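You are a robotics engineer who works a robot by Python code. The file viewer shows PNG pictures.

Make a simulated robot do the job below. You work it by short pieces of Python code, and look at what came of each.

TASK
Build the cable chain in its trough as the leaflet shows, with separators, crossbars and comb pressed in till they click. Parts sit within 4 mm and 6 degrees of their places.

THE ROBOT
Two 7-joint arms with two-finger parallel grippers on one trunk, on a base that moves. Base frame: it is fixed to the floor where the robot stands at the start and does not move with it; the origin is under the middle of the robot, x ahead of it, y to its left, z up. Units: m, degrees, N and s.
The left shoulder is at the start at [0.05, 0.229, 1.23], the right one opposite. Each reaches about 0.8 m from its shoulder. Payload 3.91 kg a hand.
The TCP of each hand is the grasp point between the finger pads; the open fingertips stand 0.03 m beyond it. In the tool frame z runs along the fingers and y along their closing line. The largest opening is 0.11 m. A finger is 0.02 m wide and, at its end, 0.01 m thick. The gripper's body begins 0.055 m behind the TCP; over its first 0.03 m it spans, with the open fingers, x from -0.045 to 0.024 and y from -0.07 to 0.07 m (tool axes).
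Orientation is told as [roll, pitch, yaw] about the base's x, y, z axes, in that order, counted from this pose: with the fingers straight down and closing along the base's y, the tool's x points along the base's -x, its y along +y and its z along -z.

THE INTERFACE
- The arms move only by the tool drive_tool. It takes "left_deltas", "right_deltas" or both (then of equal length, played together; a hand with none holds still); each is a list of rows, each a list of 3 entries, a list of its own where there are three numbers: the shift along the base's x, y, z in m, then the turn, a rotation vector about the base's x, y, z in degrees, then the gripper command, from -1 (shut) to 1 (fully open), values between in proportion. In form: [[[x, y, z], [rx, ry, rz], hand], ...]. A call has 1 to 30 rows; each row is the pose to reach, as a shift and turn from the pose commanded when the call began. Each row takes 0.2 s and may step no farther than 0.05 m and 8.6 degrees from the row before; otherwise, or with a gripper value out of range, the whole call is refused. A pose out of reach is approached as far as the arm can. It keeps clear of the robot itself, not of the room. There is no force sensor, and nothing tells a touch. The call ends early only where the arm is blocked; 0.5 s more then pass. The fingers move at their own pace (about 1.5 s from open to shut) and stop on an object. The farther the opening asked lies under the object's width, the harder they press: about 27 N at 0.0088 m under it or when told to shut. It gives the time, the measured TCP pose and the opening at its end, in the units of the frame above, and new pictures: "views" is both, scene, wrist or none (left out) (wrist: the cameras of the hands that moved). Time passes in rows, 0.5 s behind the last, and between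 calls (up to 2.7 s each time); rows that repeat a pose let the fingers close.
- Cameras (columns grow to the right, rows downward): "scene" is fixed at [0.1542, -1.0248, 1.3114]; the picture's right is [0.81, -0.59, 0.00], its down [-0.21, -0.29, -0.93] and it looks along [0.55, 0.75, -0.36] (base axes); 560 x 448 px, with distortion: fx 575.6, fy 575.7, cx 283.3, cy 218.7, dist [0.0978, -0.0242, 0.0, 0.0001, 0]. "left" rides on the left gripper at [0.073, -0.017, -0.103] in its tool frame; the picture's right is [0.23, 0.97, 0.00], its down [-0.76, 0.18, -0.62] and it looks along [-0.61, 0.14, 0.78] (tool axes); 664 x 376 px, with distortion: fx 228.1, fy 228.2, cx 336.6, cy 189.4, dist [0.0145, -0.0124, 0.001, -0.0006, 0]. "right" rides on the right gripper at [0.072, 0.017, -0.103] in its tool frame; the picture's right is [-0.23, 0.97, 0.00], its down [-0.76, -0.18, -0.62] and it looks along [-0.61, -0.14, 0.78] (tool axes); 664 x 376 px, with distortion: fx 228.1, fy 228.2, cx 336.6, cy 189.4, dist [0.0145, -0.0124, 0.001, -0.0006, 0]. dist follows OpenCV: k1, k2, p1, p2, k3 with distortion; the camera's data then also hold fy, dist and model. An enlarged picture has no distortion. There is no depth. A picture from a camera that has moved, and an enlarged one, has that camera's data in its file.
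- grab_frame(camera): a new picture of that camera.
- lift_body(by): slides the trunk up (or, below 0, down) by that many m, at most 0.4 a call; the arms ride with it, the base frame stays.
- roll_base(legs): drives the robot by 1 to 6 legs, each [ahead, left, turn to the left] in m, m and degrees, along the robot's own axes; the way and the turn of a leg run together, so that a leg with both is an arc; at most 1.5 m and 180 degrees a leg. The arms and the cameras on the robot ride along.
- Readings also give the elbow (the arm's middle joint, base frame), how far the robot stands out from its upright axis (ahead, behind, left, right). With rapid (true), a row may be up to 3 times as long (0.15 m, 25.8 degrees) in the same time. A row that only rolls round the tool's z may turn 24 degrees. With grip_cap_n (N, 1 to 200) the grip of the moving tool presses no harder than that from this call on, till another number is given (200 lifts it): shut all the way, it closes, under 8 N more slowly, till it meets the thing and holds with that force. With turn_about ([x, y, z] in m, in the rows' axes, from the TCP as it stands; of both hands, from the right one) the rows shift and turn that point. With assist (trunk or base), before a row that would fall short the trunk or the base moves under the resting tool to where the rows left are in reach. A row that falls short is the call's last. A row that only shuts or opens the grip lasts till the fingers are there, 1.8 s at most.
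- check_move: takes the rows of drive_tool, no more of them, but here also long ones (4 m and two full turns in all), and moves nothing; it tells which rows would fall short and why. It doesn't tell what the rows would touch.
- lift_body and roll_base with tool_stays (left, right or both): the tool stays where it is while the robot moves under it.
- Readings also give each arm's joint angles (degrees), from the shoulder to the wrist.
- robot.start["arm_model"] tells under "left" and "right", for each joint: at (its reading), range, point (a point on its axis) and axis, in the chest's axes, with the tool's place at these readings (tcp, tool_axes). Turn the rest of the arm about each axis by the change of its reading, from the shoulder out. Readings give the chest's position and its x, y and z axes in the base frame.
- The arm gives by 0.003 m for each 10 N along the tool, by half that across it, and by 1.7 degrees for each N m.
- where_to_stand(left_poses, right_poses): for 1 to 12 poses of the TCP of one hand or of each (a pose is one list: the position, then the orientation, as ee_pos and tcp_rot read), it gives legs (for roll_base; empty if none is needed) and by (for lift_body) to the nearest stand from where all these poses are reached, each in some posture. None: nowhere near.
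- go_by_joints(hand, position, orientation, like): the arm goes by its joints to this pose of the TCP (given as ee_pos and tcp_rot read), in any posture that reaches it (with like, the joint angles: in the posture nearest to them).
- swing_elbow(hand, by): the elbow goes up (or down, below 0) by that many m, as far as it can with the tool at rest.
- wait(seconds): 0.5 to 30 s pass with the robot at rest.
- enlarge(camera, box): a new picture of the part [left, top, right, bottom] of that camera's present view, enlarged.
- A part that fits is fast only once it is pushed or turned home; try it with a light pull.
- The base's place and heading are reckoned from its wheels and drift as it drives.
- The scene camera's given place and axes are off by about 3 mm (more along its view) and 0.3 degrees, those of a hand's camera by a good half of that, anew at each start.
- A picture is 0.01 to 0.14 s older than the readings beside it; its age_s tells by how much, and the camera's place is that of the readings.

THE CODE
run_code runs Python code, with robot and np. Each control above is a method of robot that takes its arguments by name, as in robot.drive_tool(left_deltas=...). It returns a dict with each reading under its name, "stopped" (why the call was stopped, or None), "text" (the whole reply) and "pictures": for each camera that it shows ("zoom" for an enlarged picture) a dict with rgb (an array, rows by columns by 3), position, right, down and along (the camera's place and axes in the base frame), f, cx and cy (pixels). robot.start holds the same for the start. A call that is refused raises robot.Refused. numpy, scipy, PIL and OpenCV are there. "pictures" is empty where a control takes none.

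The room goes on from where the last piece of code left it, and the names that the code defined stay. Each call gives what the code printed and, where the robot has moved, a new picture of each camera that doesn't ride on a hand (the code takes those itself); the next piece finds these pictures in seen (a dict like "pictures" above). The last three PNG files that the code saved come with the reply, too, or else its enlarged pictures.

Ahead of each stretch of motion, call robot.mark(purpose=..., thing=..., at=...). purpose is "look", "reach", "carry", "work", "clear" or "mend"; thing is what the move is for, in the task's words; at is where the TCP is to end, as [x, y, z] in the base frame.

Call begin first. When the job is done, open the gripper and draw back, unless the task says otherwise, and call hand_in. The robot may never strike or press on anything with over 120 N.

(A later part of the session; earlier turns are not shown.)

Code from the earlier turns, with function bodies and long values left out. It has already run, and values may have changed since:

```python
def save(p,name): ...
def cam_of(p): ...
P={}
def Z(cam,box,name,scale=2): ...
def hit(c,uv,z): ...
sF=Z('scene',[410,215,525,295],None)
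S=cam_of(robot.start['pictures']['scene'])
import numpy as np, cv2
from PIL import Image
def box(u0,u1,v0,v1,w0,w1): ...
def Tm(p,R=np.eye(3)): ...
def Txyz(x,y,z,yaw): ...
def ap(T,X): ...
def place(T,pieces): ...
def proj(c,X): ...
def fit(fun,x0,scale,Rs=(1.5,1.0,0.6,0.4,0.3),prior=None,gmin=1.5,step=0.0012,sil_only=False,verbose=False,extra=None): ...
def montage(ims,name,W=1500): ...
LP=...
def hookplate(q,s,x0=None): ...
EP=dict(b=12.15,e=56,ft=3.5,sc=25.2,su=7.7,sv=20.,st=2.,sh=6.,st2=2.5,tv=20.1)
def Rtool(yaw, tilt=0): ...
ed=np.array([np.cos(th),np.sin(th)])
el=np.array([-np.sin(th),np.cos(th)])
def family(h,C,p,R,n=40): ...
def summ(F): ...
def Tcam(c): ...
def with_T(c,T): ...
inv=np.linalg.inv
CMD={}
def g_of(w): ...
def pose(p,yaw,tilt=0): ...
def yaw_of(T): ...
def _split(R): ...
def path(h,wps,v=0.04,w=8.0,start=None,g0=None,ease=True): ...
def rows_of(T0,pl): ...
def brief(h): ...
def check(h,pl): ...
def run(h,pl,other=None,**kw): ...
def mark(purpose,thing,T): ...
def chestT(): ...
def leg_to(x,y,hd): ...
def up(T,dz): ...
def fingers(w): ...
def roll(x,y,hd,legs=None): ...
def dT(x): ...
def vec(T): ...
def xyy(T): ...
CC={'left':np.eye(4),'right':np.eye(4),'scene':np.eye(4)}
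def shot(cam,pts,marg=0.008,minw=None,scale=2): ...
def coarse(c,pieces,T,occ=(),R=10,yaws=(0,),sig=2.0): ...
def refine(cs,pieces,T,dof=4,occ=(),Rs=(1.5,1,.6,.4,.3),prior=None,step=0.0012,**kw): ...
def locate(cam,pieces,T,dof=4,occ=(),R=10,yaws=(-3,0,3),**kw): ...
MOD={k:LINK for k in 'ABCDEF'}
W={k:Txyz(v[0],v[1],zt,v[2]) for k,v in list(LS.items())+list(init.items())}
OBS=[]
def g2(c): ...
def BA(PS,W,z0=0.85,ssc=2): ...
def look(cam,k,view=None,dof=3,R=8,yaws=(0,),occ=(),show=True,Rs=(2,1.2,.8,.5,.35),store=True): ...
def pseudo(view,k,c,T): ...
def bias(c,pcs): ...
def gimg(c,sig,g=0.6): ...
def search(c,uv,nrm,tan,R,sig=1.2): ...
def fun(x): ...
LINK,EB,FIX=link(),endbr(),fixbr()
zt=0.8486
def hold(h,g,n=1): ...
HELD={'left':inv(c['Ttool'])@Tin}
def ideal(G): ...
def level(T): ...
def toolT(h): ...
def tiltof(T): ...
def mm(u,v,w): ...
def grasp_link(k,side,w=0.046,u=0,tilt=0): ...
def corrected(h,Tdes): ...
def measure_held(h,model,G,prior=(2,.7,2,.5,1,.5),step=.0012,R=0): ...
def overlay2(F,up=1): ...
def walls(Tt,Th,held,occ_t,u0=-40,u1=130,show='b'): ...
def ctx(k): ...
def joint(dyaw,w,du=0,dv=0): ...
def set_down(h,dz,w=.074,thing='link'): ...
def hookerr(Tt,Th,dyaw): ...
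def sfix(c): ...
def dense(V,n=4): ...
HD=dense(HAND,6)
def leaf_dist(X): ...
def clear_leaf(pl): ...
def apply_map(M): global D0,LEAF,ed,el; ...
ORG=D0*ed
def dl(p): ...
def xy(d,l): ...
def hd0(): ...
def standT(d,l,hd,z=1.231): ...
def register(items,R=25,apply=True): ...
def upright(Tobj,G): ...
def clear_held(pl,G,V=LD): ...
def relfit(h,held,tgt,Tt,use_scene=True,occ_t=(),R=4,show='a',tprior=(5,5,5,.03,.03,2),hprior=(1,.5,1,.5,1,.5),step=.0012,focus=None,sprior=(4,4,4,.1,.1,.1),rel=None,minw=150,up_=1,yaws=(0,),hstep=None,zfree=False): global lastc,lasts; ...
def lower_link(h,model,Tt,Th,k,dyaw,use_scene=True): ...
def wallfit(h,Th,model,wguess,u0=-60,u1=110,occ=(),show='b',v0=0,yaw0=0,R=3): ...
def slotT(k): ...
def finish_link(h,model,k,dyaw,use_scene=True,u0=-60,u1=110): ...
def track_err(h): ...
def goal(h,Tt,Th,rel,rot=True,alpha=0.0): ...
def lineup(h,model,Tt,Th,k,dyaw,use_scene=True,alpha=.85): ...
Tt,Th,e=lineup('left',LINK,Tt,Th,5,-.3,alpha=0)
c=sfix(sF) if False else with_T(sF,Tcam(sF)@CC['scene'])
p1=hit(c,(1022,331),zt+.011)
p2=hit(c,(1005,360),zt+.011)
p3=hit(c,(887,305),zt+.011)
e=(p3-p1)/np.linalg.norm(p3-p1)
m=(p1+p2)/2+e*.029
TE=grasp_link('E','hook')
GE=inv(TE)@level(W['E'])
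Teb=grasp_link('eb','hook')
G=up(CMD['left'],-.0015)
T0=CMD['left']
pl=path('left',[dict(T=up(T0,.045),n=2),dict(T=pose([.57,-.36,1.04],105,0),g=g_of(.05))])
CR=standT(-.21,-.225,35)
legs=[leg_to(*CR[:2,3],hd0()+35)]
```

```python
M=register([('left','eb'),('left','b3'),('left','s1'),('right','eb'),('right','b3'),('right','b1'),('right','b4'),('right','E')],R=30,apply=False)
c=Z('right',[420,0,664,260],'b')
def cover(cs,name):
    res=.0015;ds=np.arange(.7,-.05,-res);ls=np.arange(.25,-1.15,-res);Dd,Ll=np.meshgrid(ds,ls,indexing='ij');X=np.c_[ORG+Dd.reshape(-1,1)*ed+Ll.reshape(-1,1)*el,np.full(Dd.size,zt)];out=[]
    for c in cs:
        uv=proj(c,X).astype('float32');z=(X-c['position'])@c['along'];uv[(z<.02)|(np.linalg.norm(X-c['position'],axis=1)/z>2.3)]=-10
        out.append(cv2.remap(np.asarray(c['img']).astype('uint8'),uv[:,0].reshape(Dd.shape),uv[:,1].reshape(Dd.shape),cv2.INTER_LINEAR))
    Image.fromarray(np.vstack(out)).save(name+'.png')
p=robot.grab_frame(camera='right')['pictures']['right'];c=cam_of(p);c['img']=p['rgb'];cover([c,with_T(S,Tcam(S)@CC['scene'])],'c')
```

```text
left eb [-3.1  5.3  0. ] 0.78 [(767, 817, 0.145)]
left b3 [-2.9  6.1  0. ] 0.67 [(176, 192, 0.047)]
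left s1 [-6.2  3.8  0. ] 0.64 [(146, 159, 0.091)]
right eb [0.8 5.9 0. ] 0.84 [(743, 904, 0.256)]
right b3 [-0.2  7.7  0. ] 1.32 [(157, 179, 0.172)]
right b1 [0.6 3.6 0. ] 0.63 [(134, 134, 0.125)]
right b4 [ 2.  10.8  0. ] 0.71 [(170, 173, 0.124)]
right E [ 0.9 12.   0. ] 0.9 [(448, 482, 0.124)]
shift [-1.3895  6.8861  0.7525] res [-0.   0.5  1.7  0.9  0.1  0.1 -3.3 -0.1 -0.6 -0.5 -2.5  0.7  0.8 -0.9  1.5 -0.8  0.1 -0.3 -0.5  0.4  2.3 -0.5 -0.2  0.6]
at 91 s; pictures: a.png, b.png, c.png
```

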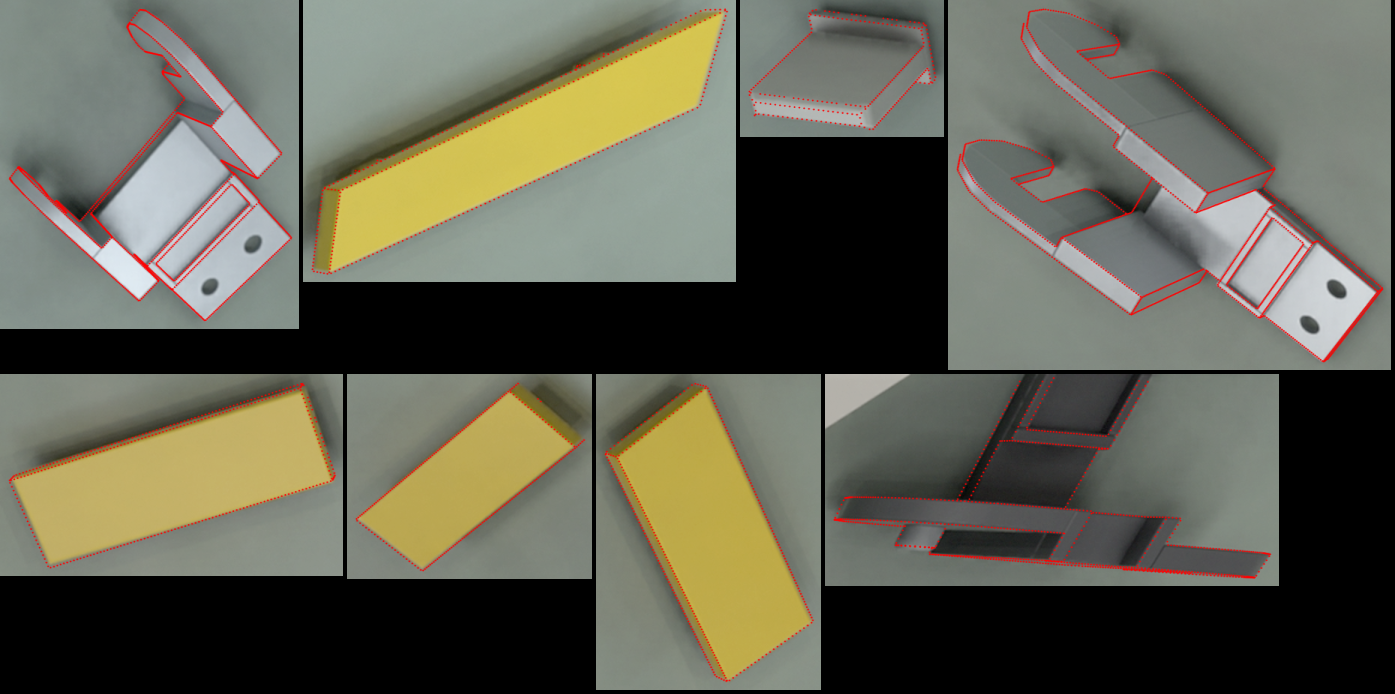

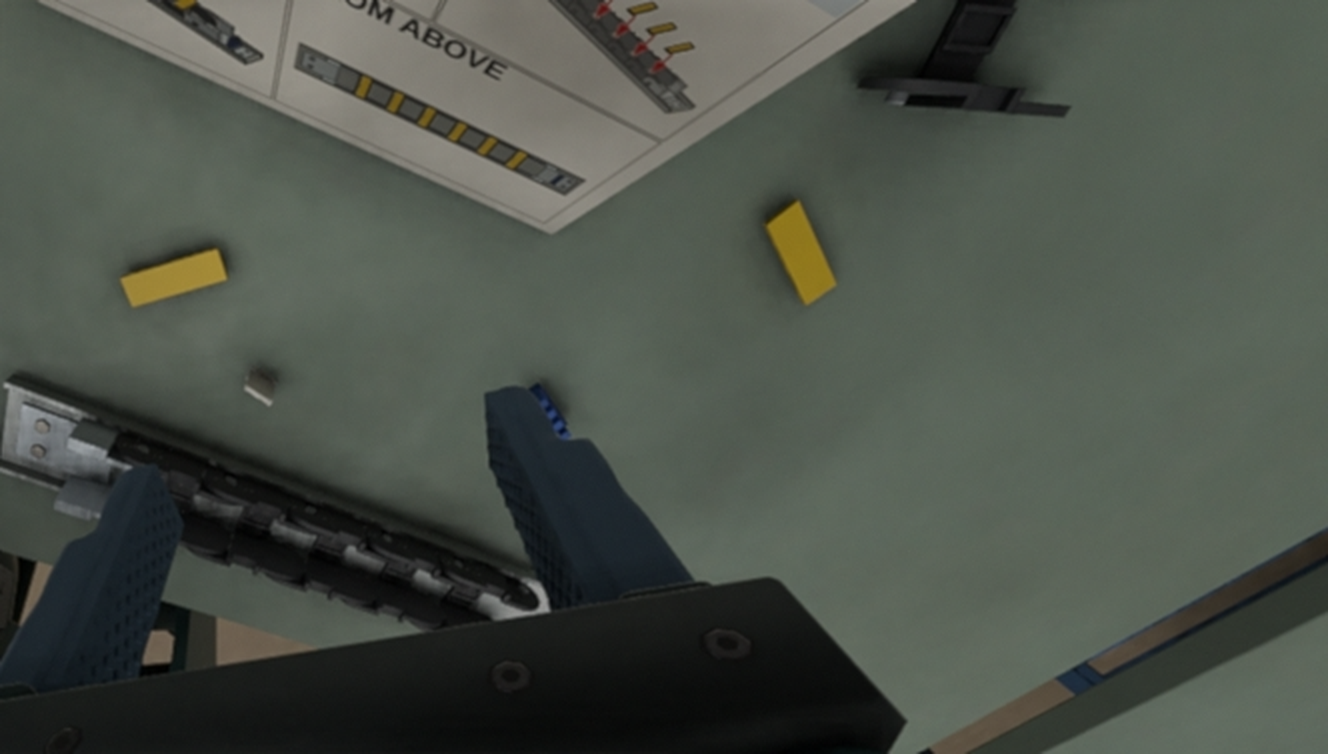

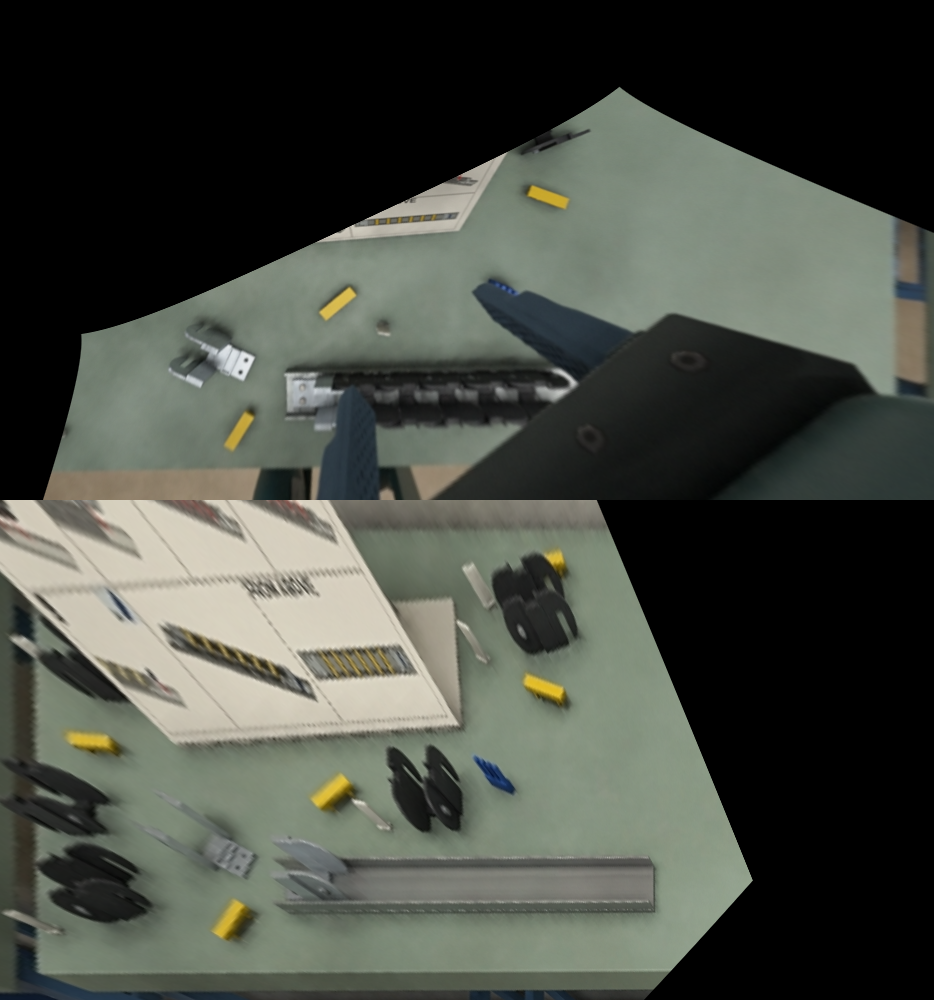

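```python
apply_map(M)
TE=grasp_link('E','hook');GE=inv(TE)@level(W['E']);mark('reach','link',TE)
pl=path('right',[dict(T=pose([.83,-.39,1.08],-175)),dict(T=pose([.96,-.45,1.02],-225)),dict(T=up(TE,.075),g=g_of(.078))],w=8.3)
t_=check('right',pl);print(len(pl),t_,clear_leaf(pl))
if t_.startswith('every'):
    r=run('right',pl,views='wrist');save(r['pictures']['right'],'right.png');ims=[];look('right','E',dof=4,R=6)
    p=r['pictures']['right'];c=cam_of(p);c['img']=p['rgb'];cover([c,P['behind']],'c')
```

```text
15 every row is in reach 0.06916766524665965
right t=95.0 pos [ 1.0164 -0.4284  0.9724] err [-1.8  0.6  2.8] [-0.27  0.08 -0.16] w 0.0779 q [76.3, 78.7, -88.1, 49.3, -84.7, 79.5, 75.8] elb [0.7258, -0.4781, 1.216] chest 1.2321
E [  1.0159  -0.4278   0.848  118.9876] moved [-2.3  1.1 -0.6] [0.   0.   0.23] [(855, 891, 0.135)]
at 95 s; pictures: scene, right.png, c.png
```

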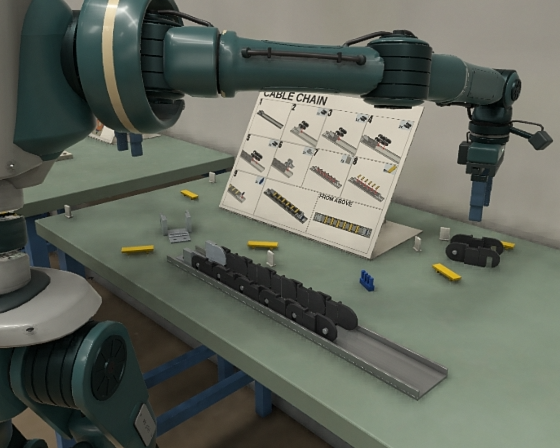

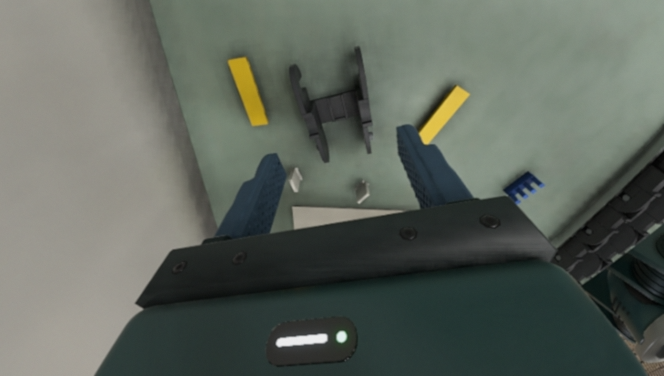

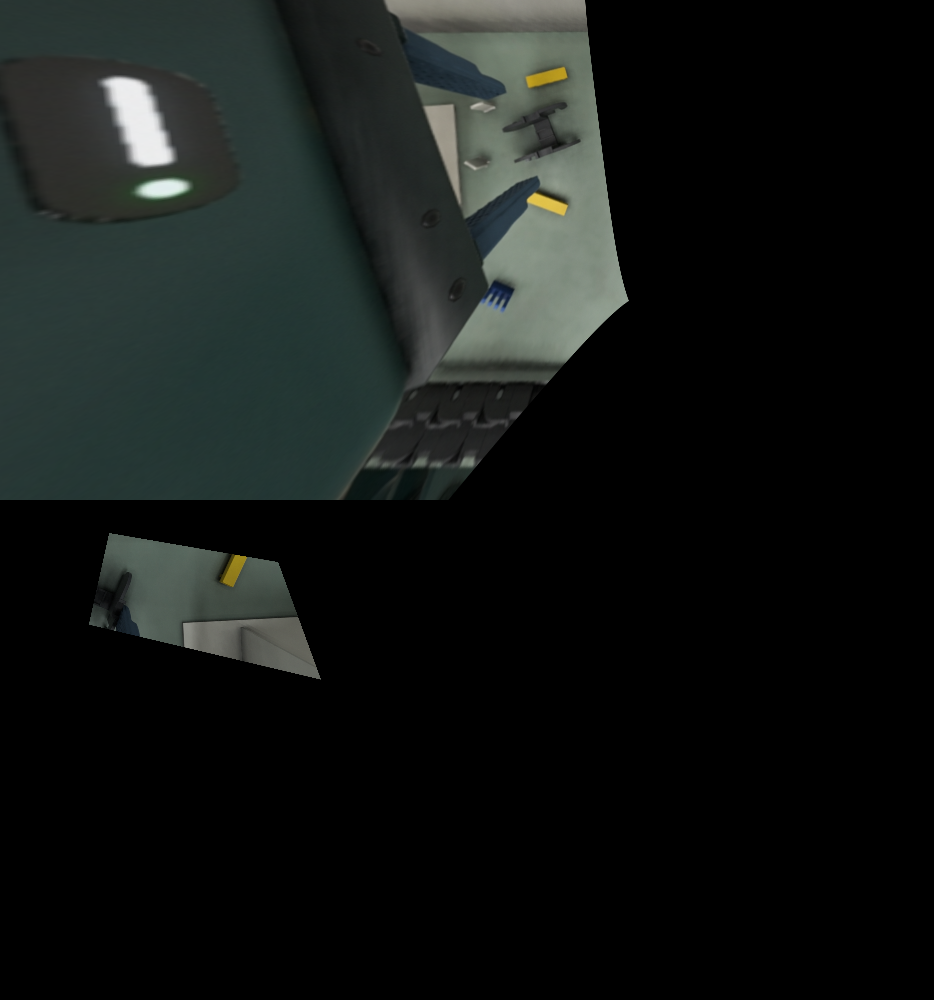

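```python
ims=[]
for k in['s4','s5','b4','b5','cb']: look('right',k,R=12 if k=='b5' else 6,yaws=range(-6,7,3));print('   ',dl(W[k][:3,3]),xyy(W[k])[3]-hd0())
montage([cv2.resize(i,None,fx=.7,fy=.7) for i in ims],'a')
c=Z('scene',[0,230,280,448],None);c=with_T(c,Tcam(c)@CC['scene']);print('baseboard foot',[dl(hit(c,uv,0)) for uv in[(335,188),(770,488),(1100,712)]])
TE=grasp_link('E','hook');GE=inv(TE)@level(W['E']);Tc=corrected('right',TE);mark('reach','link',TE)
run('right',path('right',[dict(T=Tc,g=g_of(.074),n=3)],v=.03));run('right',hold('right',-1.));im=measure_held('right',LINK,GE,R=2)
Tg=upright(slotT(6),HELD['right']);T0=CMD['right'];mark('carry','link',Tg)
pl=path('right',[dict(T=up(T0,.05)),dict(T=pose([1.0,-.44,1.06],203))],w=8.3)
t_=check('right',pl);print(len(pl),t_,clear_leaf(pl),clear_held(pl,HELD['right']),max(dl(p)[0] for T,g in pl for p in ap(T,HD)))
if t_.startswith('every'):
    r=run('right',pl,views='wrist');save(r['pictures']['right'],'right.png');p=r['pictures']['right'];c=cam_of(p);c['img']=p['rgb'];cover([c],'c')
```

```text
s4 [ 0.9611 -0.3418  0.8486 67.0734] moved [-1.4  0.2  0. ] [ 0.    0.   -0.07] [(248, 256, 0.082)]
    [ 0.4594 -0.4767] 58.649748293326354
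s5 [  1.0426  -0.3382   0.8486 120.6455] moved [-1.8  0.4  0. ] [0.   0.   0.19] [(248, 255, 0.07)]
    [ 0.5406 -0.4851] 112.22178264854288
b4 [  0.9171  -0.4472   0.8486 -12.085 ] moved [-1.7  1.   0. ] [0.   0.   0.06] [(217, 217, 0.043)]
    [ 0.4005 -0.5746] -20.508714723892545
b5 [ 1.0975 -0.4203  0.8486 22.8141] moved [-0.1  2.5  0. ] [ 0.   0.  -1.5] [(217, 227, 0.208)]
    [ 0.5828 -0.5743] 14.39038803389006
cb [  0.7771  -0.3976   0.8486 -20.6506] moved [-0.7  0.3  0. ] [ 0.    0.   -4.99] [(109, 113, 0.1)]
    [ 0.2692 -0.505 ] -29.074301147984784
baseboard foot [array([0.6538, 1.5318]), array([0.6598, 0.623 ]), array([0.6661, 0.1558])]
right t=96.2 pos [ 1.0167 -0.4272  0.8927] err [-1.2  2.   0.5] [-0.18  0.13 -0.33] w 0.0736 q [67.9, 72.2, -95.1, 40.1, -73.9, 68.3, 70.6] elb [0.735, -0.454, 1.1899] chest 1.232
right t=97.3 pos [ 1.0168 -0.4269  0.8928] err [-1.1  2.3  0.6] [-0.14  0.04 -0.33] w 0.0573 q [67.9, 72.2, -95.1, 40.2, -73.9, 68.3, 70.7] elb [0.735, -0.454, 1.1899] chest 1.232
held [-0.09 -0.35  2.35  0.13 -0.27 -0.03] [(773, 798, 0.099)]
15 every row is in reach 0.0638469863119135 0.0845798617245512 0.6042617592640304
right t=100.7 pos [ 0.9998 -0.4393  1.0595] err [-0.2  0.7 -0.5] [ 0.12 -0.28  0.3 ] w 0.0573 q [87.2, 85.5, -83.1, 58.4, -92.3, 93.1, -6.0] elb [0.7089, -0.5085, 1.235] chest 1.232
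at 101 s; pictures: scene, a.png, right.png, c.png
```

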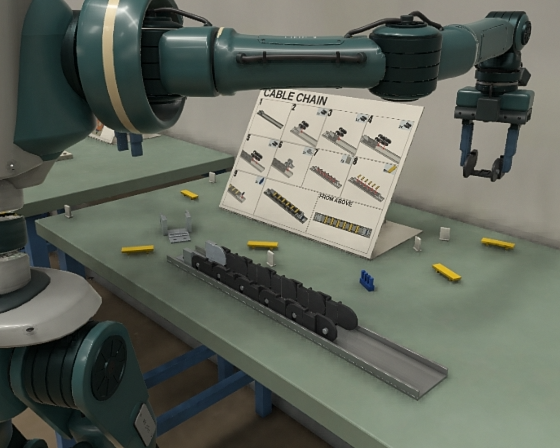

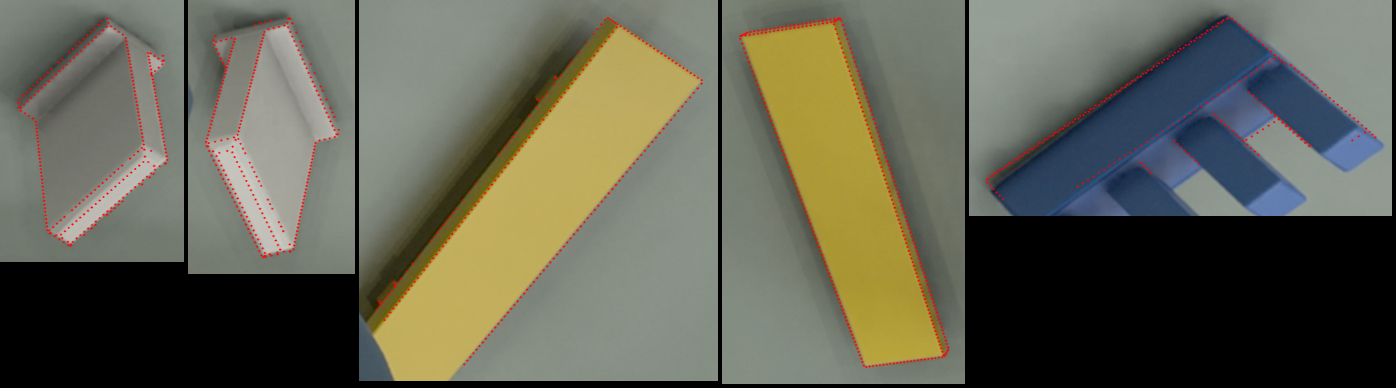

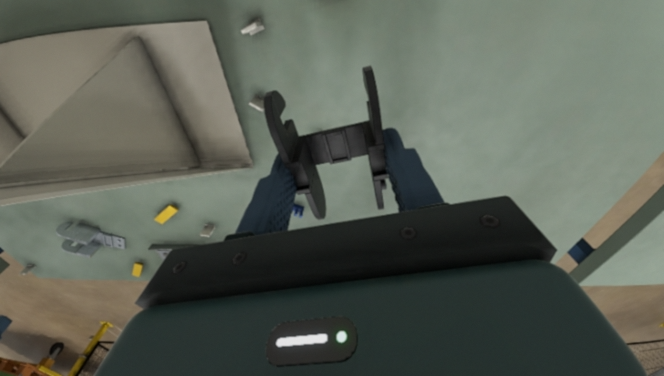

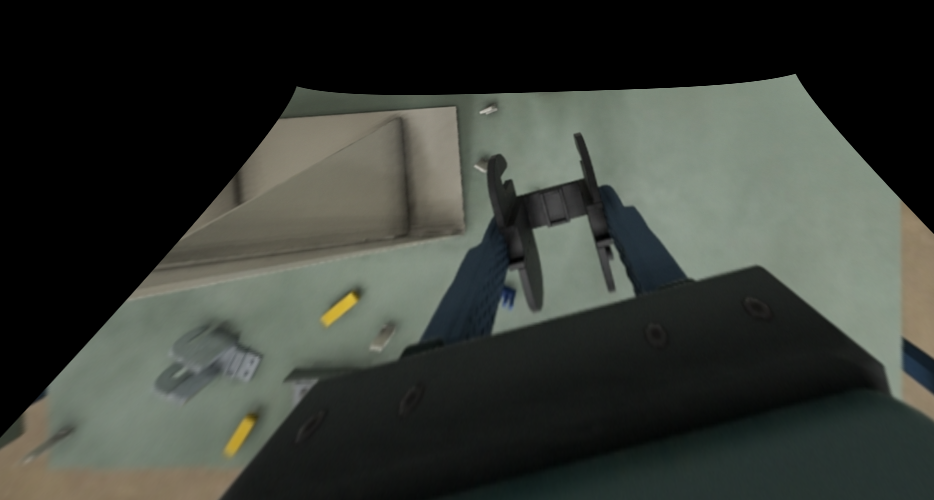

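```python
W['cb']=W['cb']@Txyz(0,0,0,4.99)
c=Z('right',[0,0,230,130],'b');c2=Z('right',[0,0,100,56],None);cover([c,c2],'c')
pl=path('right',[dict(T=pose([.80,-.50,1.0],250)),dict(T=pose(Tg[:3,3]+[.03,0,.07],274)),dict(T=up(Tg,.042))],w=8.3)
t_=check('right',pl);print(len(pl),t_,clear_leaf(pl),clear_held(pl,HELD['right']))
if t_.startswith('every'):
    run('right',pl)
    Tt,Th,Tl=relfit('right',LINK,LINK,slotT(5),occ_t=ctx(5),R=7);print(hookerr(Tt,Th,0));Tw,e=wallfit('right',Th,LINK,vec(inv(Tt)@Th)[2],u0=-80,u1=80,occ=place(Tt,LINK+ctx(5)[3:]),show=None,v0=-vec(inv(Tt)@Th)[1]);print(vec(inv(Tw)@Tt))
```

```text
12 every row is in reach 0.07877735671660129 0.10402297545732976
right t=103.6 pos [ 0.6413 -0.5144  0.9377] err [1.8 0.2 0.7] [0.03 0.   0.25] w 0.0573 q [72.0, 146.6, -113.3, 132.0, -101.3, 55.2, -68.8] elb [0.4213, -0.6224, 1.3023] chest 1.2315
fit [(767, 801, 0.127), (518, 525, 0.148), (546, 559, 0.088), (267, 272, 0.116)] 
 hand only [56.69 -0.23 42.67  0.57 -0.01  0.13] 
 both      [56.77 -0.29 42.04  0.37  0.07  0.17]  slip [ 0.2  -0.21 -0.44  0.18 -0.07  0.07] 
 target [  0.6303  -0.4567   0.8519 -81.2951]
[-3.2255 -0.3815 42.0795  0.3666  0.0665  0.1722]
held in trough: v 0.22 yaw 0.37 halfwidth 34.01 n 5 6 med 0.02399957607538994
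[-56.7803   0.3495   0.0054   0.0491   0.0053   0.1957]
at 104 s; pictures: scene, b.png, c.png, a.png
```

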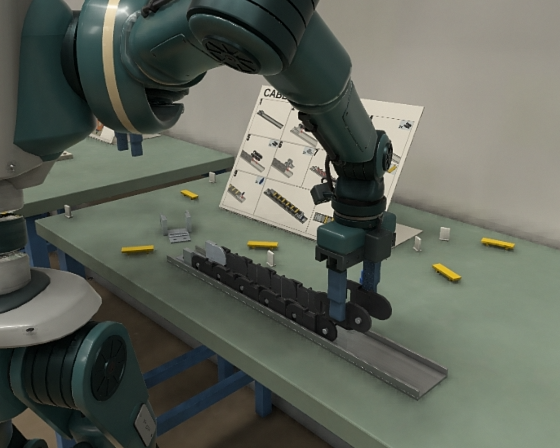

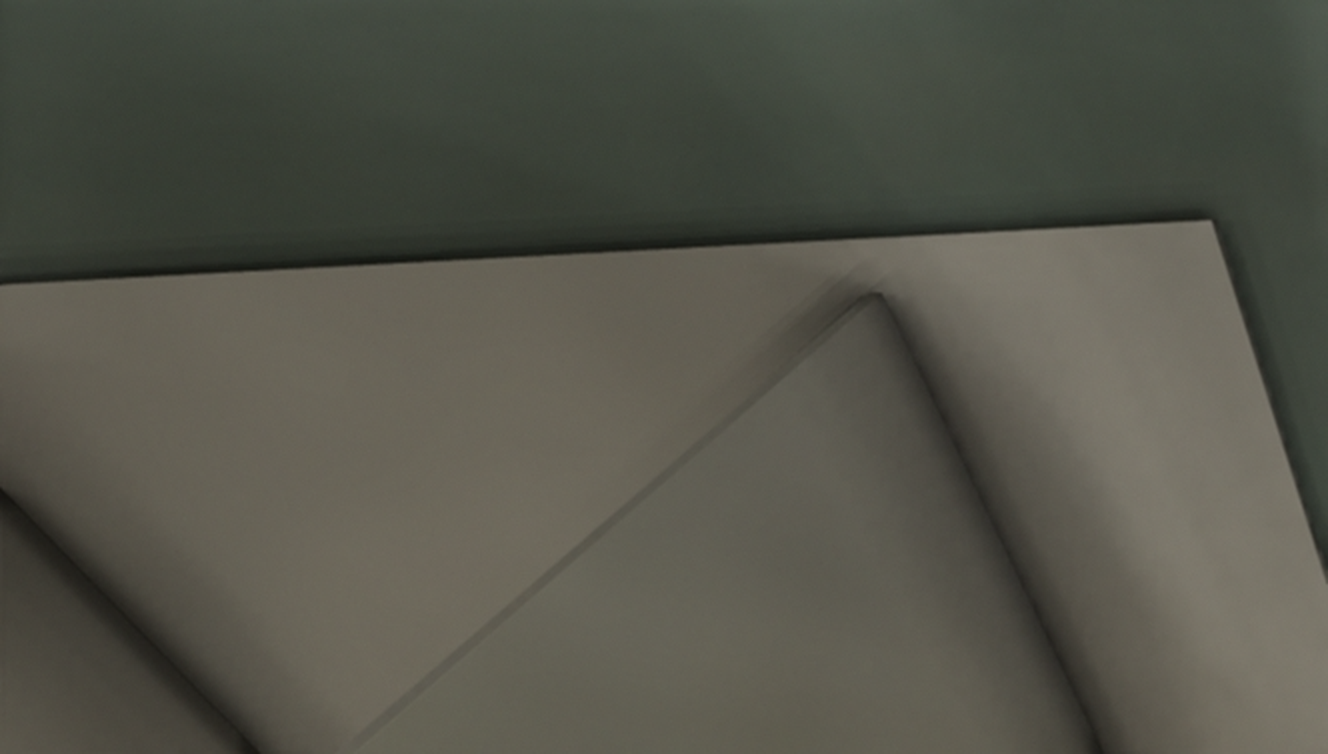

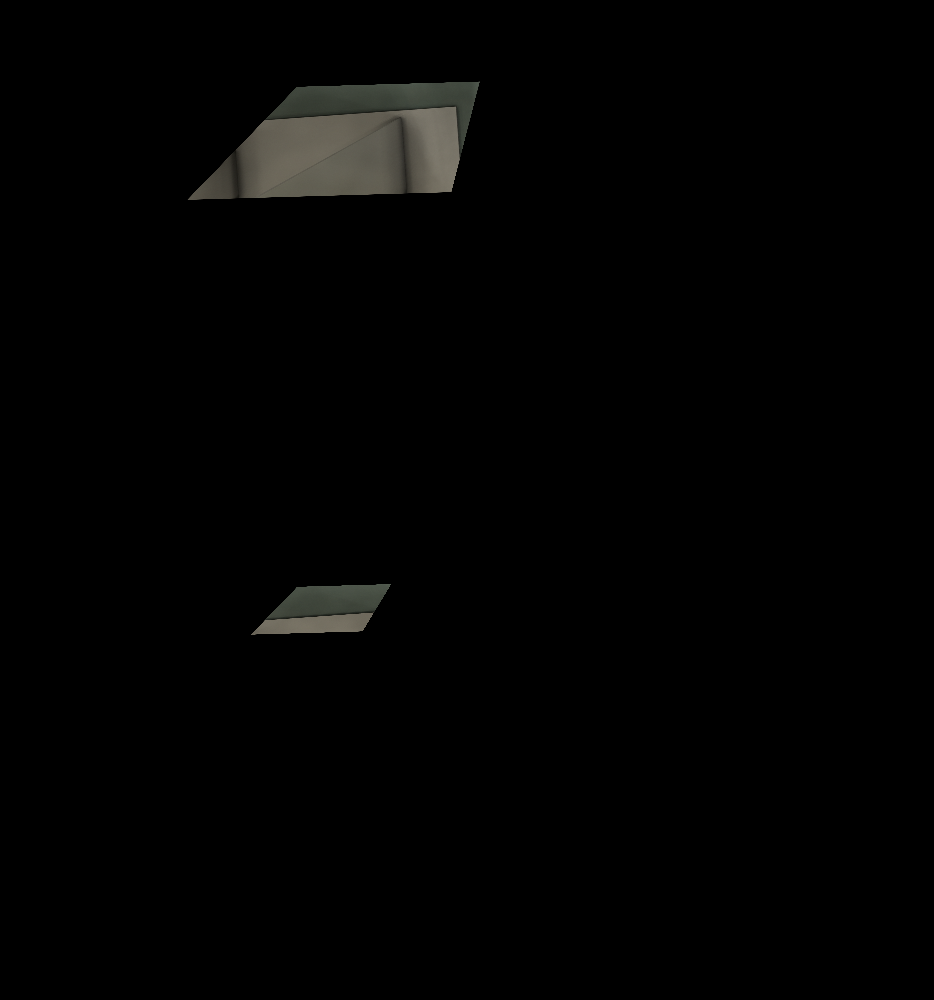

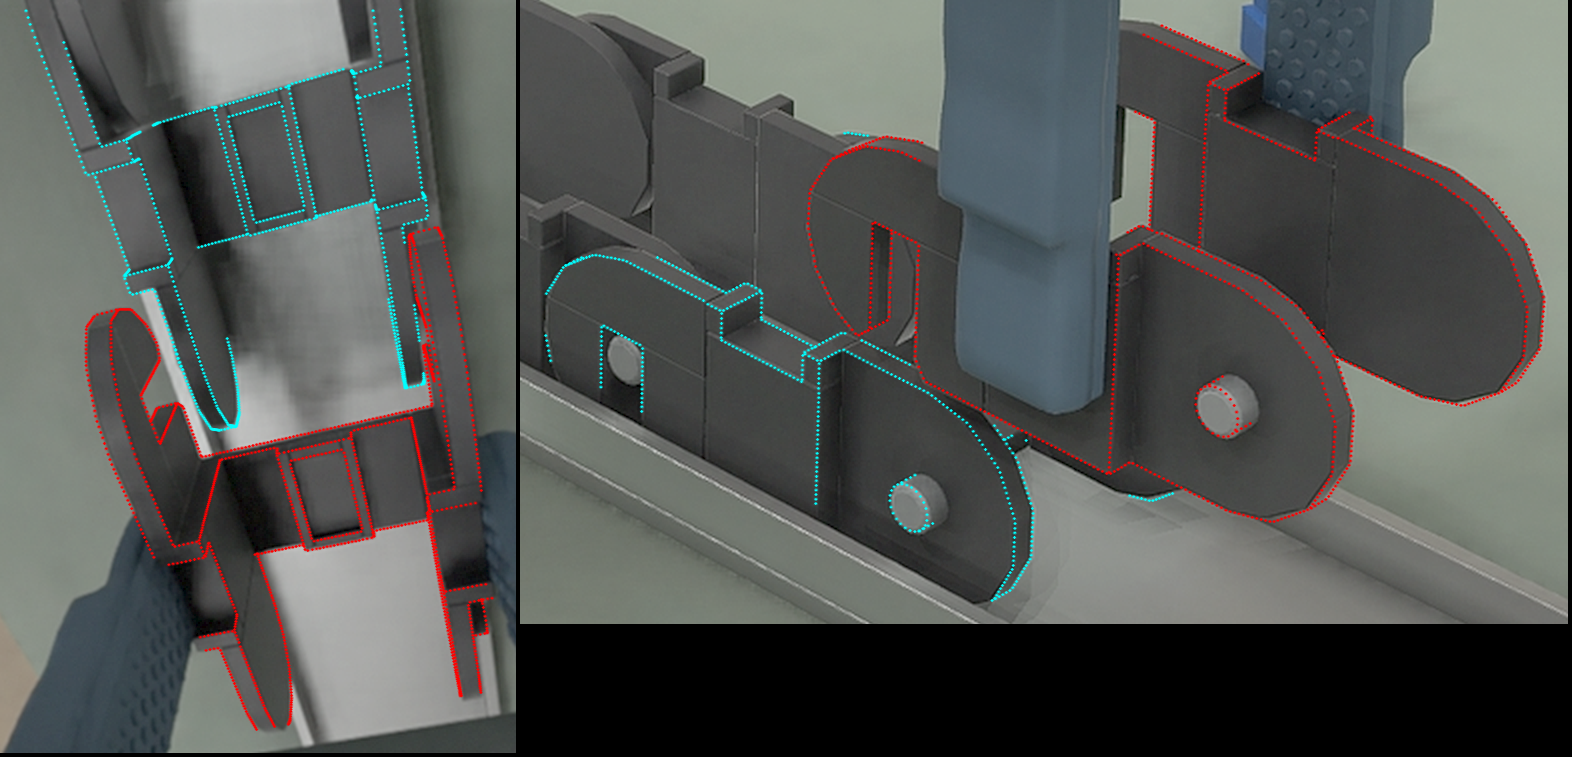

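```python
print(check('right',path('right',[dict(T=up(CMD['right'],-.045))])))
Tt,Th,e=lineup('right',LINK,Tt,Th,6,-.25,alpha=.5)
if abs(e[1])<.8 and abs(e[0])<1.6: ok=lower_link('right',LINK,Tt,Th,6,-.25)
```

```text
every row is in reach
lag [0.8 0.6 0.5]
right t=104.5 pos [ 0.6412 -0.5165  0.9318] err [ 0.8  1.1 -0.4] [0.03 0.   0.17] w 0.0573 q [68.4, 144.4, -114.1, 130.9, -100.9, 50.7, -67.5] elb [0.4336, -0.6191, 1.3158] chest 1.2332
fit [(764, 802, 0.126), (499, 506, 0.155), (550, 562, 0.097), (248, 257, 0.097)] 
 hand only [59.88 -0.74 36.9   0.44  0.   -0.34] 
 both      [59.93 -0.75 37.04  0.22 -0.03 -0.36]  slip [ 0.23 -0.22 -0.54  0.13 -0.14  0.06] 
 target [  0.6311  -0.4562   0.8496 -81.3021]
hook err [-0.06 -0.56 37.03  0.22 -0.03 -0.11]
right t=105.5 pos [ 0.6415 -0.5184  0.9215] err [ 0.5 -0.8  0.3] [0.03 0.   0.06] w 0.0573 q [63.2, 140.9, -115.3, 130.0, -101.4, 44.3, -65.0] elb [0.4599, -0.6138, 1.3284] chest 1.233
fit [(703, 736, 0.149), (473, 481, 0.162), (533, 551, 0.099), (241, 249, 0.082)] 
 hand only [60.25  0.17 25.32  0.49 -0.02  0.39] 
 both      [60.19  0.09 26.48  0.17  0.07  0.19]  slip [ 0.21 -0.28 -0.47 -0.03 -0.06  0.12] 
 target [  0.6319  -0.4571   0.8501 -81.8696]
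joint err [ 0.19  0.22 26.48  0.17  0.07  0.44]
held in trough: v -0.46 yaw -0.14 halfwidth 34.00 n 19 0 med 0.03498371750825769
right t=106.8 pos [ 0.6429 -0.5162  0.896 ] err [1.5 1.2 2.1] [-0.06 -0.11  0.06] w 0.0573 q [57.7, 133.8, -118.5, 127.5, -105.6, 35.3, -58.3] elb [0.5003, -0.6124, 1.3354] chest 1.2333
fit [(476, 486, 0.171), (447, 487, 0.147), (389, 397, 0.114), (205, 206, 0.097)] 
 hand only [59.82 -0.24  0.09  0.07 -0.01 -0.42] 
 both      [59.95 -0.45  0.27  0.12 -0.02 -0.52]  slip [ 0.11 -0.11 -0.09 -0.13 -0.09 -0.03] 
 target [  0.6312  -0.4559   0.8527 -81.2526]
[  0.6399  -0.5152   0.853  -81.7767] [ 0.11 -0.02]
at 107 s; pictures: scene, c.png, b.png, a.png
```

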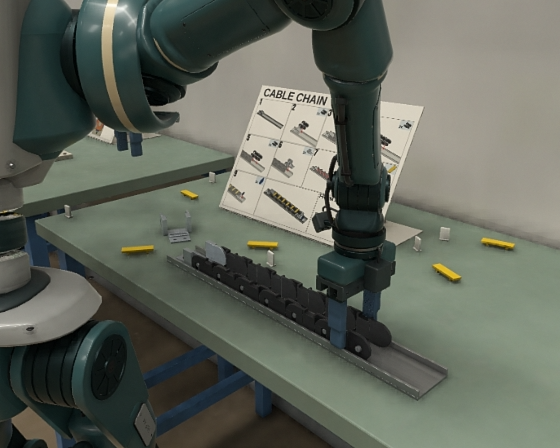

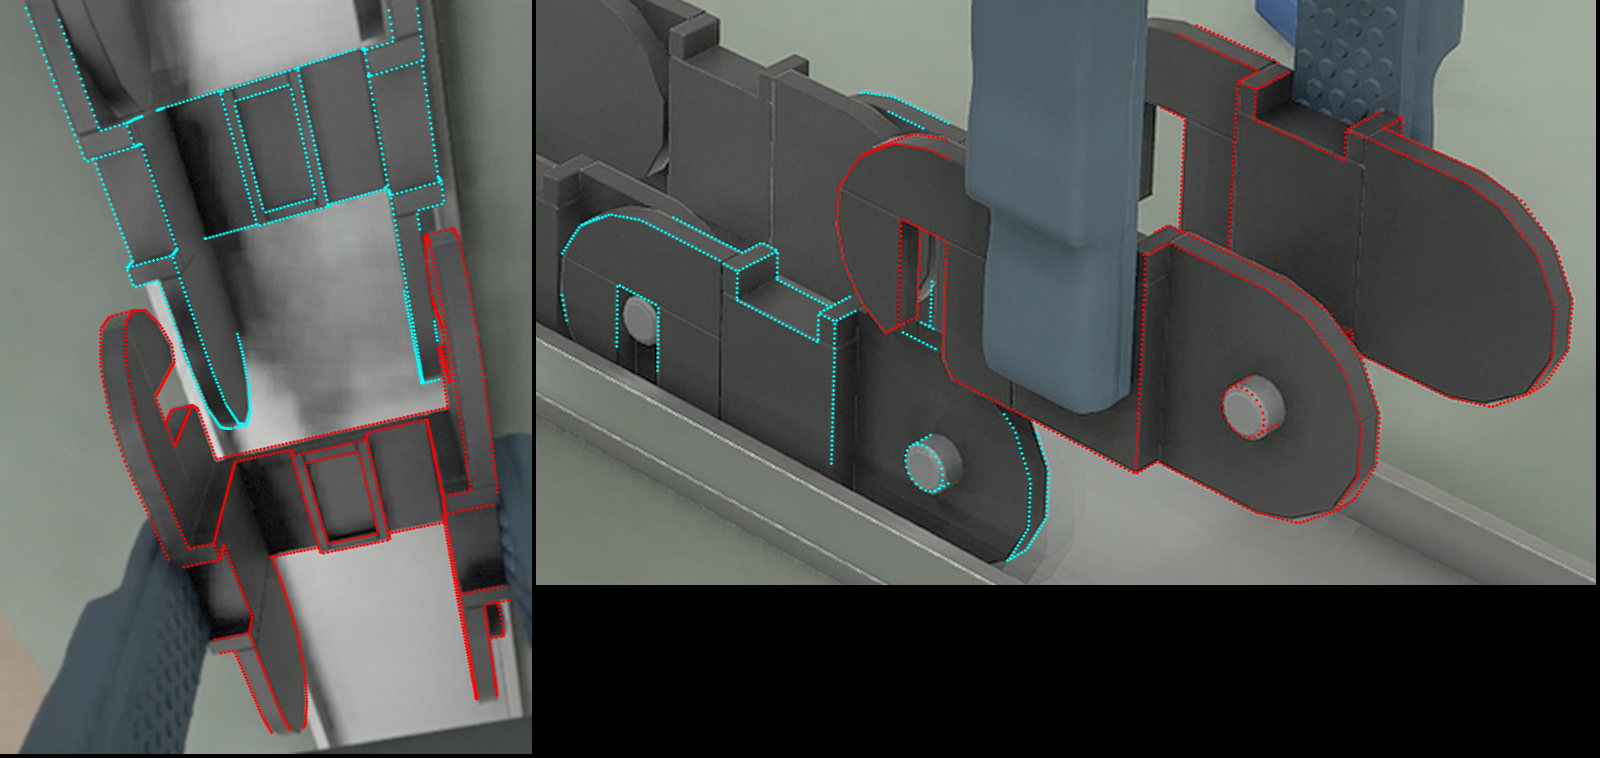

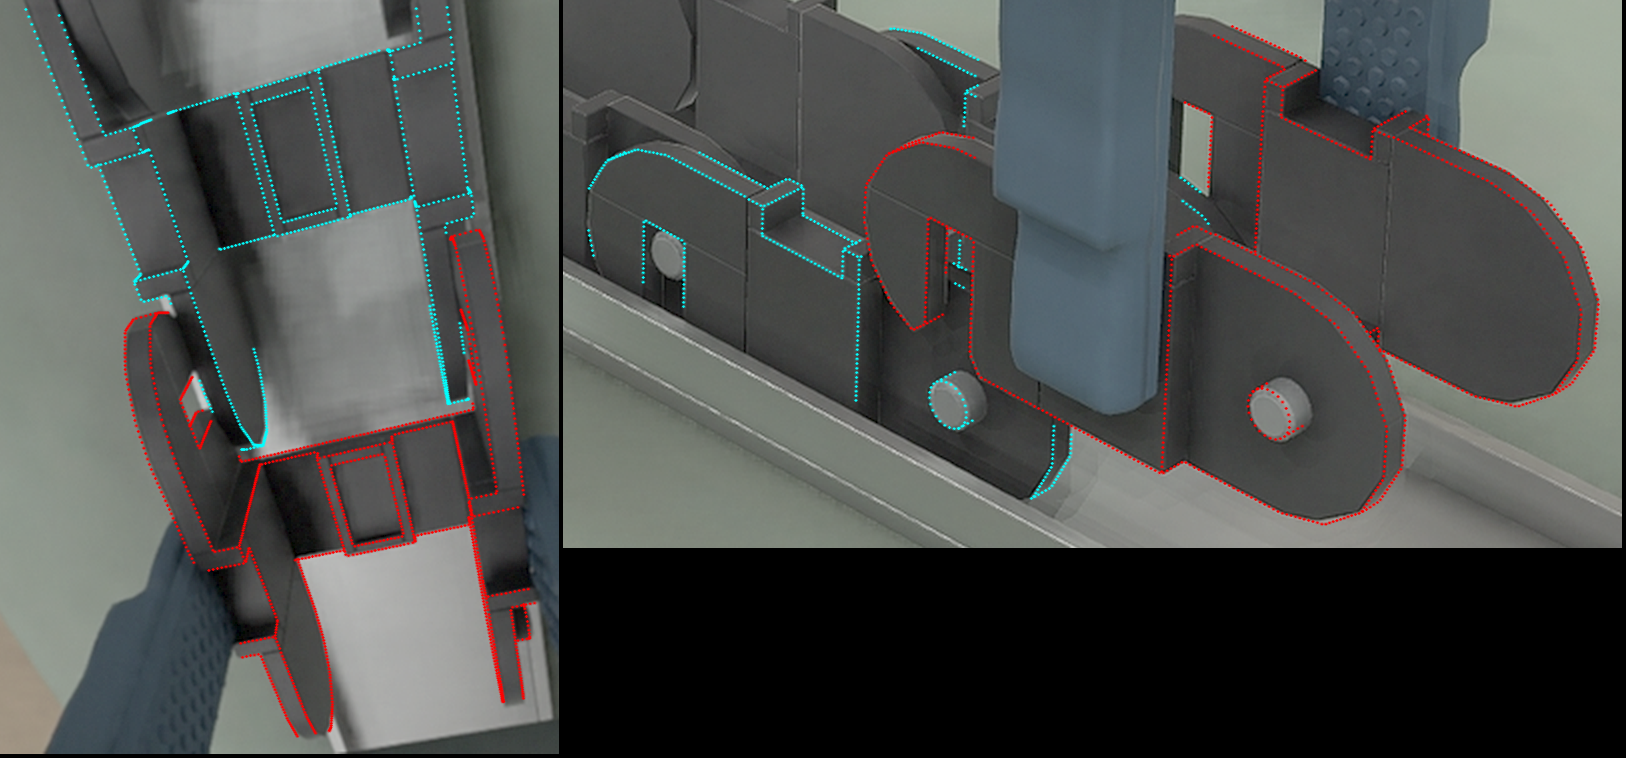

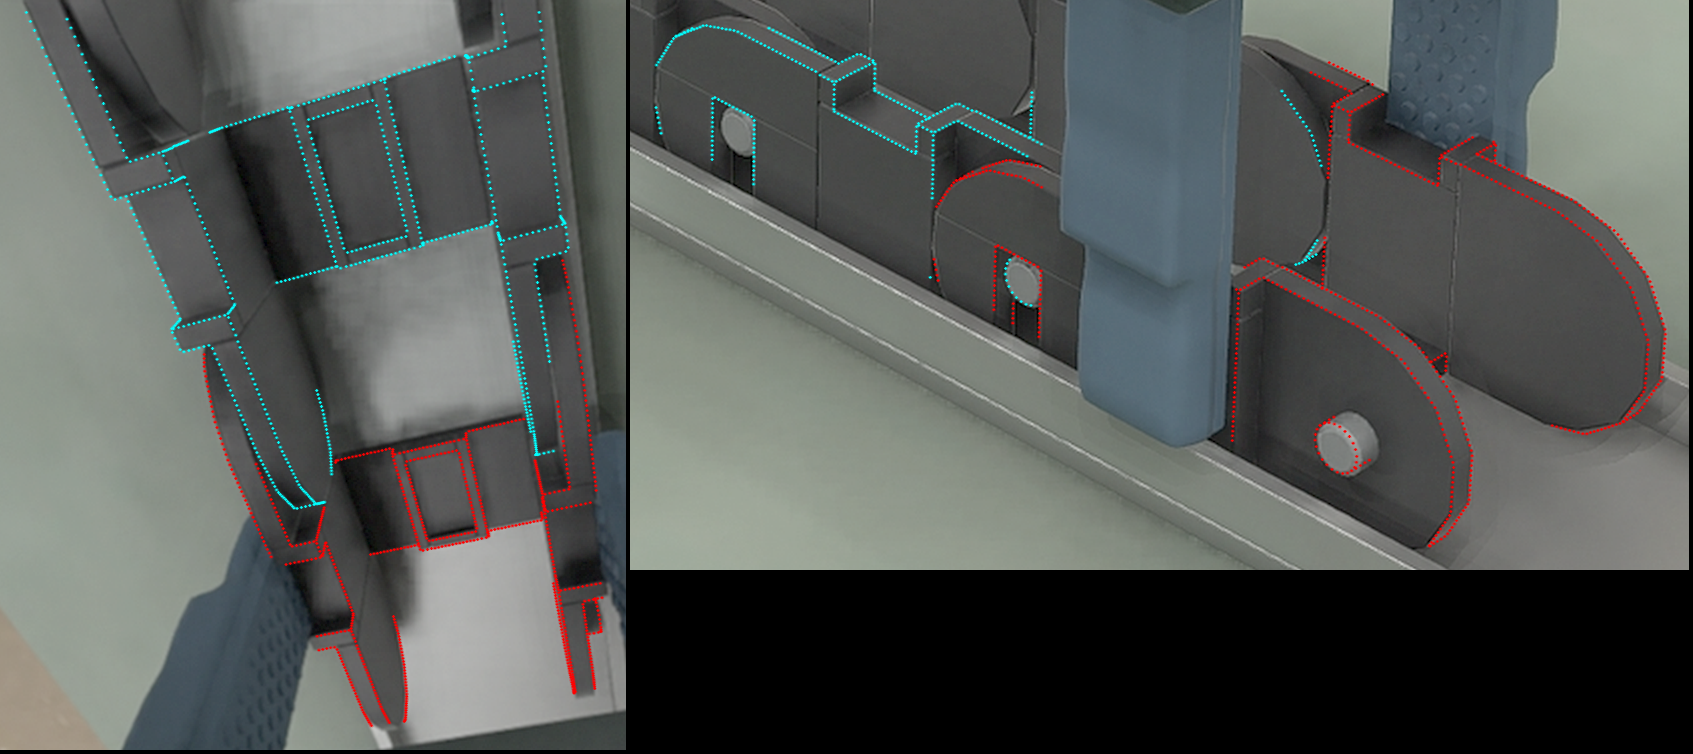

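```python
W.pop('E');print(vec(inv(slotT(6))@W['L6']))
mark('clear','link',up(CMD['right'],.05));run('right',hold('right',g_of(.074)))
Teb=grasp_link('eb','hook');T0=CMD['right']
pl=path('right',[dict(T=up(T0,.045),n=2),dict(T=pose([.71,-.42,.98],-85)),dict(T=pose([.735,-.22,.985],-95)),dict(T=up(pose(Teb[:3,3]+[.02,-.03,0],-105),.075)),dict(T=up(Teb,.04),g=g_of(.078))])
def grasp_part(k,yawoff,wtip,tilt=0,u=0,v=0):
    """fingertip centre at height wtip over the part's base"""
    T=level(W[k]);R=Rtool(xyy(T)[3]+yawoff,tilt);return Tm(ap(T,np.array([u,v,wtip]))-R[:,2]*.03,R)
Ts1=grasp_part('s1',0,.0135);print(yaw_of(Ts1))
pll=path('left',[dict(T=up(pose(Ts1[:3,3]+[.02,-.03,0],120),.10)),dict(T=up(Ts1,.035),g=g_of(.026))]);pll2=pll+[pll[-1]]*(len(pl)-len(pll))
t_=robot.check_move(right_deltas=rows_of(CMD['right'],pl),left_deltas=rows_of(CMD['left'],pll2))['text'];print(len(pl),len(pll),t_,clear_leaf(pl))
if t_.startswith('every'):
    mark('reach','end bracket',Teb);run('right',pl,other=pll)
    ims=[];look('right','eb',dof=4,R=6);look('left','s1',dof=4,R=8);montage(ims,'a')
```

```text
[ 0.9272  0.702   0.      0.      0.     -0.4004]
right t=107.4 pos [ 0.6423 -0.5173  0.8943] err [0.9 0.1 0.4] [-0.17 -0.02  0.06] w 0.0746 q [57.9, 133.5, -118.9, 127.4, -106.2, 35.2, -57.9] elb [0.5018, -0.6148, 1.3317] chest 1.2331
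-258.6603412769161
19 12 every row is in reach 0.08187231279259258
right t=112.0 pos [0.6204 0.0091 0.9365] err [ 0.9 -1.1  1.9] [-0.06  0.13 -0.29] w 0.0784 q [58.7, 33.1, -73.6, 109.9, -114.9, 96.8, 44.1] elb [0.7358, -0.2666, 1.0973] chest 1.2342
left t=112.0 pos [0.4648 0.2307 0.9274] err [-0.5  0.8  0.3] [-0.16 -0.24  0.26] w 0.0256 q [78.0, 40.9, -96.2, 102.8, -102.1, 78.2, -59.2] elb [0.182, 0.3072, 1.1811] chest 1.2342
eb [   0.621     0.0098    0.8486 -108.1943] moved [ 1.5 -0.5  0. ] [ 0.    0.   -0.28] [(720, 818, 0.149)]
s1 [  0.467    0.2293   0.8474 101.3122] moved [ 1.7 -0.6 -1.2] [ 0.    0.   -0.03] [(254, 291, 0.042)]
at 112 s; pictures: scene, a.png
```

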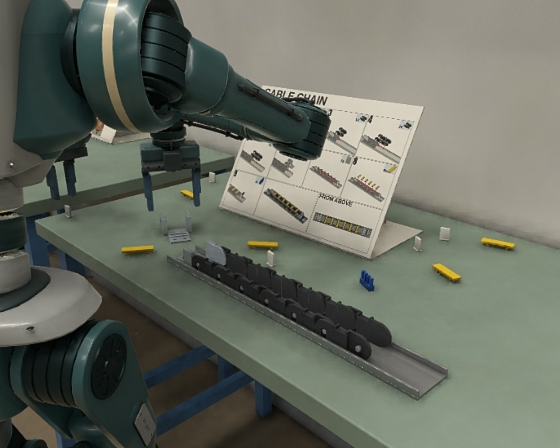

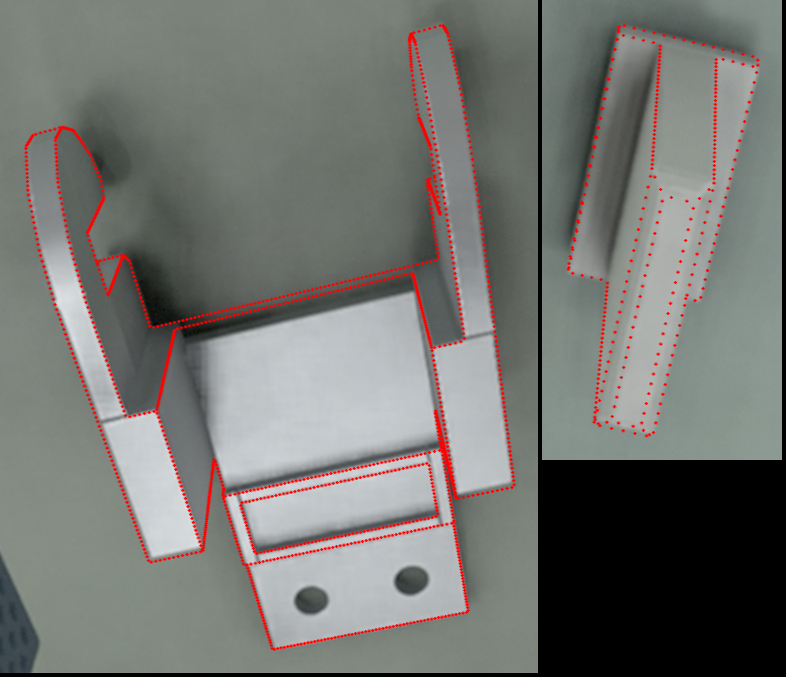

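```python
EP['f0']=-10.
def endbr(e=None):
    q=LP;e=e or EP;out=[]
    for s in(1,-1):
        v0,v1=sorted([s*q['Wi'],s*q['Wo']]);out+=[box(-q['a'],e['b'],v0,v1,0,q['H'])]+hookplate(q,s)
    out.append(box(e['f0'],e['e'],-e['tv'],e['tv'],0,e['ft']))
    c,su,sv,st,s2,f,h=e['sc'],e['su'],e['sv'],e['st'],e['st2'],e['ft'],e['sh']
    out+=[box(c-su,c+su,sv-s2,sv,f,h),box(c-su,c+su,-sv,-sv+s2,f,h),box(c+su-st,c+su,-sv+s2,sv-s2,f,h),box(c-su,c-su+st,-sv+s2,sv-s2,f,h)]
    return out
EB=endbr();views=[(shot('right',place(W['eb'],EB),.004),W['eb'])]+[(c,T) for v,k,c,T in OBS if k=='eb' and v in('scene','leftM','rightM')]
views=[(c,refine(c,EB,T,4,Rs=(1,.6,.4))[0]) for c,T in views];keys=['b','e','ft','sc','su','sv','st','sh','st2','f0'];n=len(views)
def fun(x):
    q=dict(EP);q.update(zip(keys,x[6*n:]));M=endbr(q);return [(c,place(T@dT(x[6*i:6*i+6]),M),c.get('occ',[])) for i,(c,T) in enumerate(views)]
x,info,sd=fit(fun,np.r_[np.zeros(6*n),[EP[k] for k in keys]],1,Rs=(.7,.5,.4,.3),prior=[10,10,10,.05,.05,10]*n+[.7]*len(keys));EP.update({k:round(float(v),2) for k,v in zip(keys,x[6*n:])});print(EP,info)
EB=endbr();MOD['eb']=EB
Teb=grasp_link('eb','hook');Geb=inv(Teb)@level(W['eb']);Ts1=grasp_part('s1',0,.0135);Gs=inv(Ts1)@level(W['s1'])
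run('right',path('right',[dict(T=corrected('right',Teb),g=g_of(.074),n=3)]),other=path('left',[dict(T=corrected('left',Ts1),g=g_of(.016),n=3)]))
ims=[];T,c=look('left','s1',dof=4,R=3,store=False);e=vec(inv(Gs)@inv(c['Ttool'])@T);print('separator in hand',e.round(2));montage(ims,'a')
```

```text
{'b': 11.7, 'e': 55.99, 'ft': 3.6, 'sc': 26.17, 'su': 7.55, 'sv': 20.06, 'st': 1.63, 'sh': 6.42, 'st2': 2.35, 'tv': 20.1, 'f0': -10.1} [(796, 827, 0.117), (770, 805, 0.077), (829, 901, 0.09), (736, 843, 0.099)]
right t=113.5 pos [0.6215 0.0101 0.8933] err [-0.1  0.3 -0.4] [-0.1   0.03 -0.22] w 0.0742 q [55.3, 32.8, -76.3, 106.3, -119.2, 92.0, 42.0] elb [0.7266, -0.2711, 1.0827] chest 1.2342
left t=113.5 pos [0.4688 0.2297 0.8911] err [ 0.4  1.1 -0.5] [-0.26 -0.25  0.2 ] w 0.0158 q [74.4, 38.7, -97.7, 99.3, -105.1, 74.9, -59.8] elb [0.1921, 0.3069, 1.1635] chest 1.2342
s1 [  0.467    0.2297   0.8483 100.9943] moved [-0.   0.4  0.9] [ 0.    0.   -0.32] [(262, 267, 0.08)]
separator in hand [ 1.82  0.79  0.21  0.18 -0.34 -0.32]
at 114 s; pictures: scene, a.png
```

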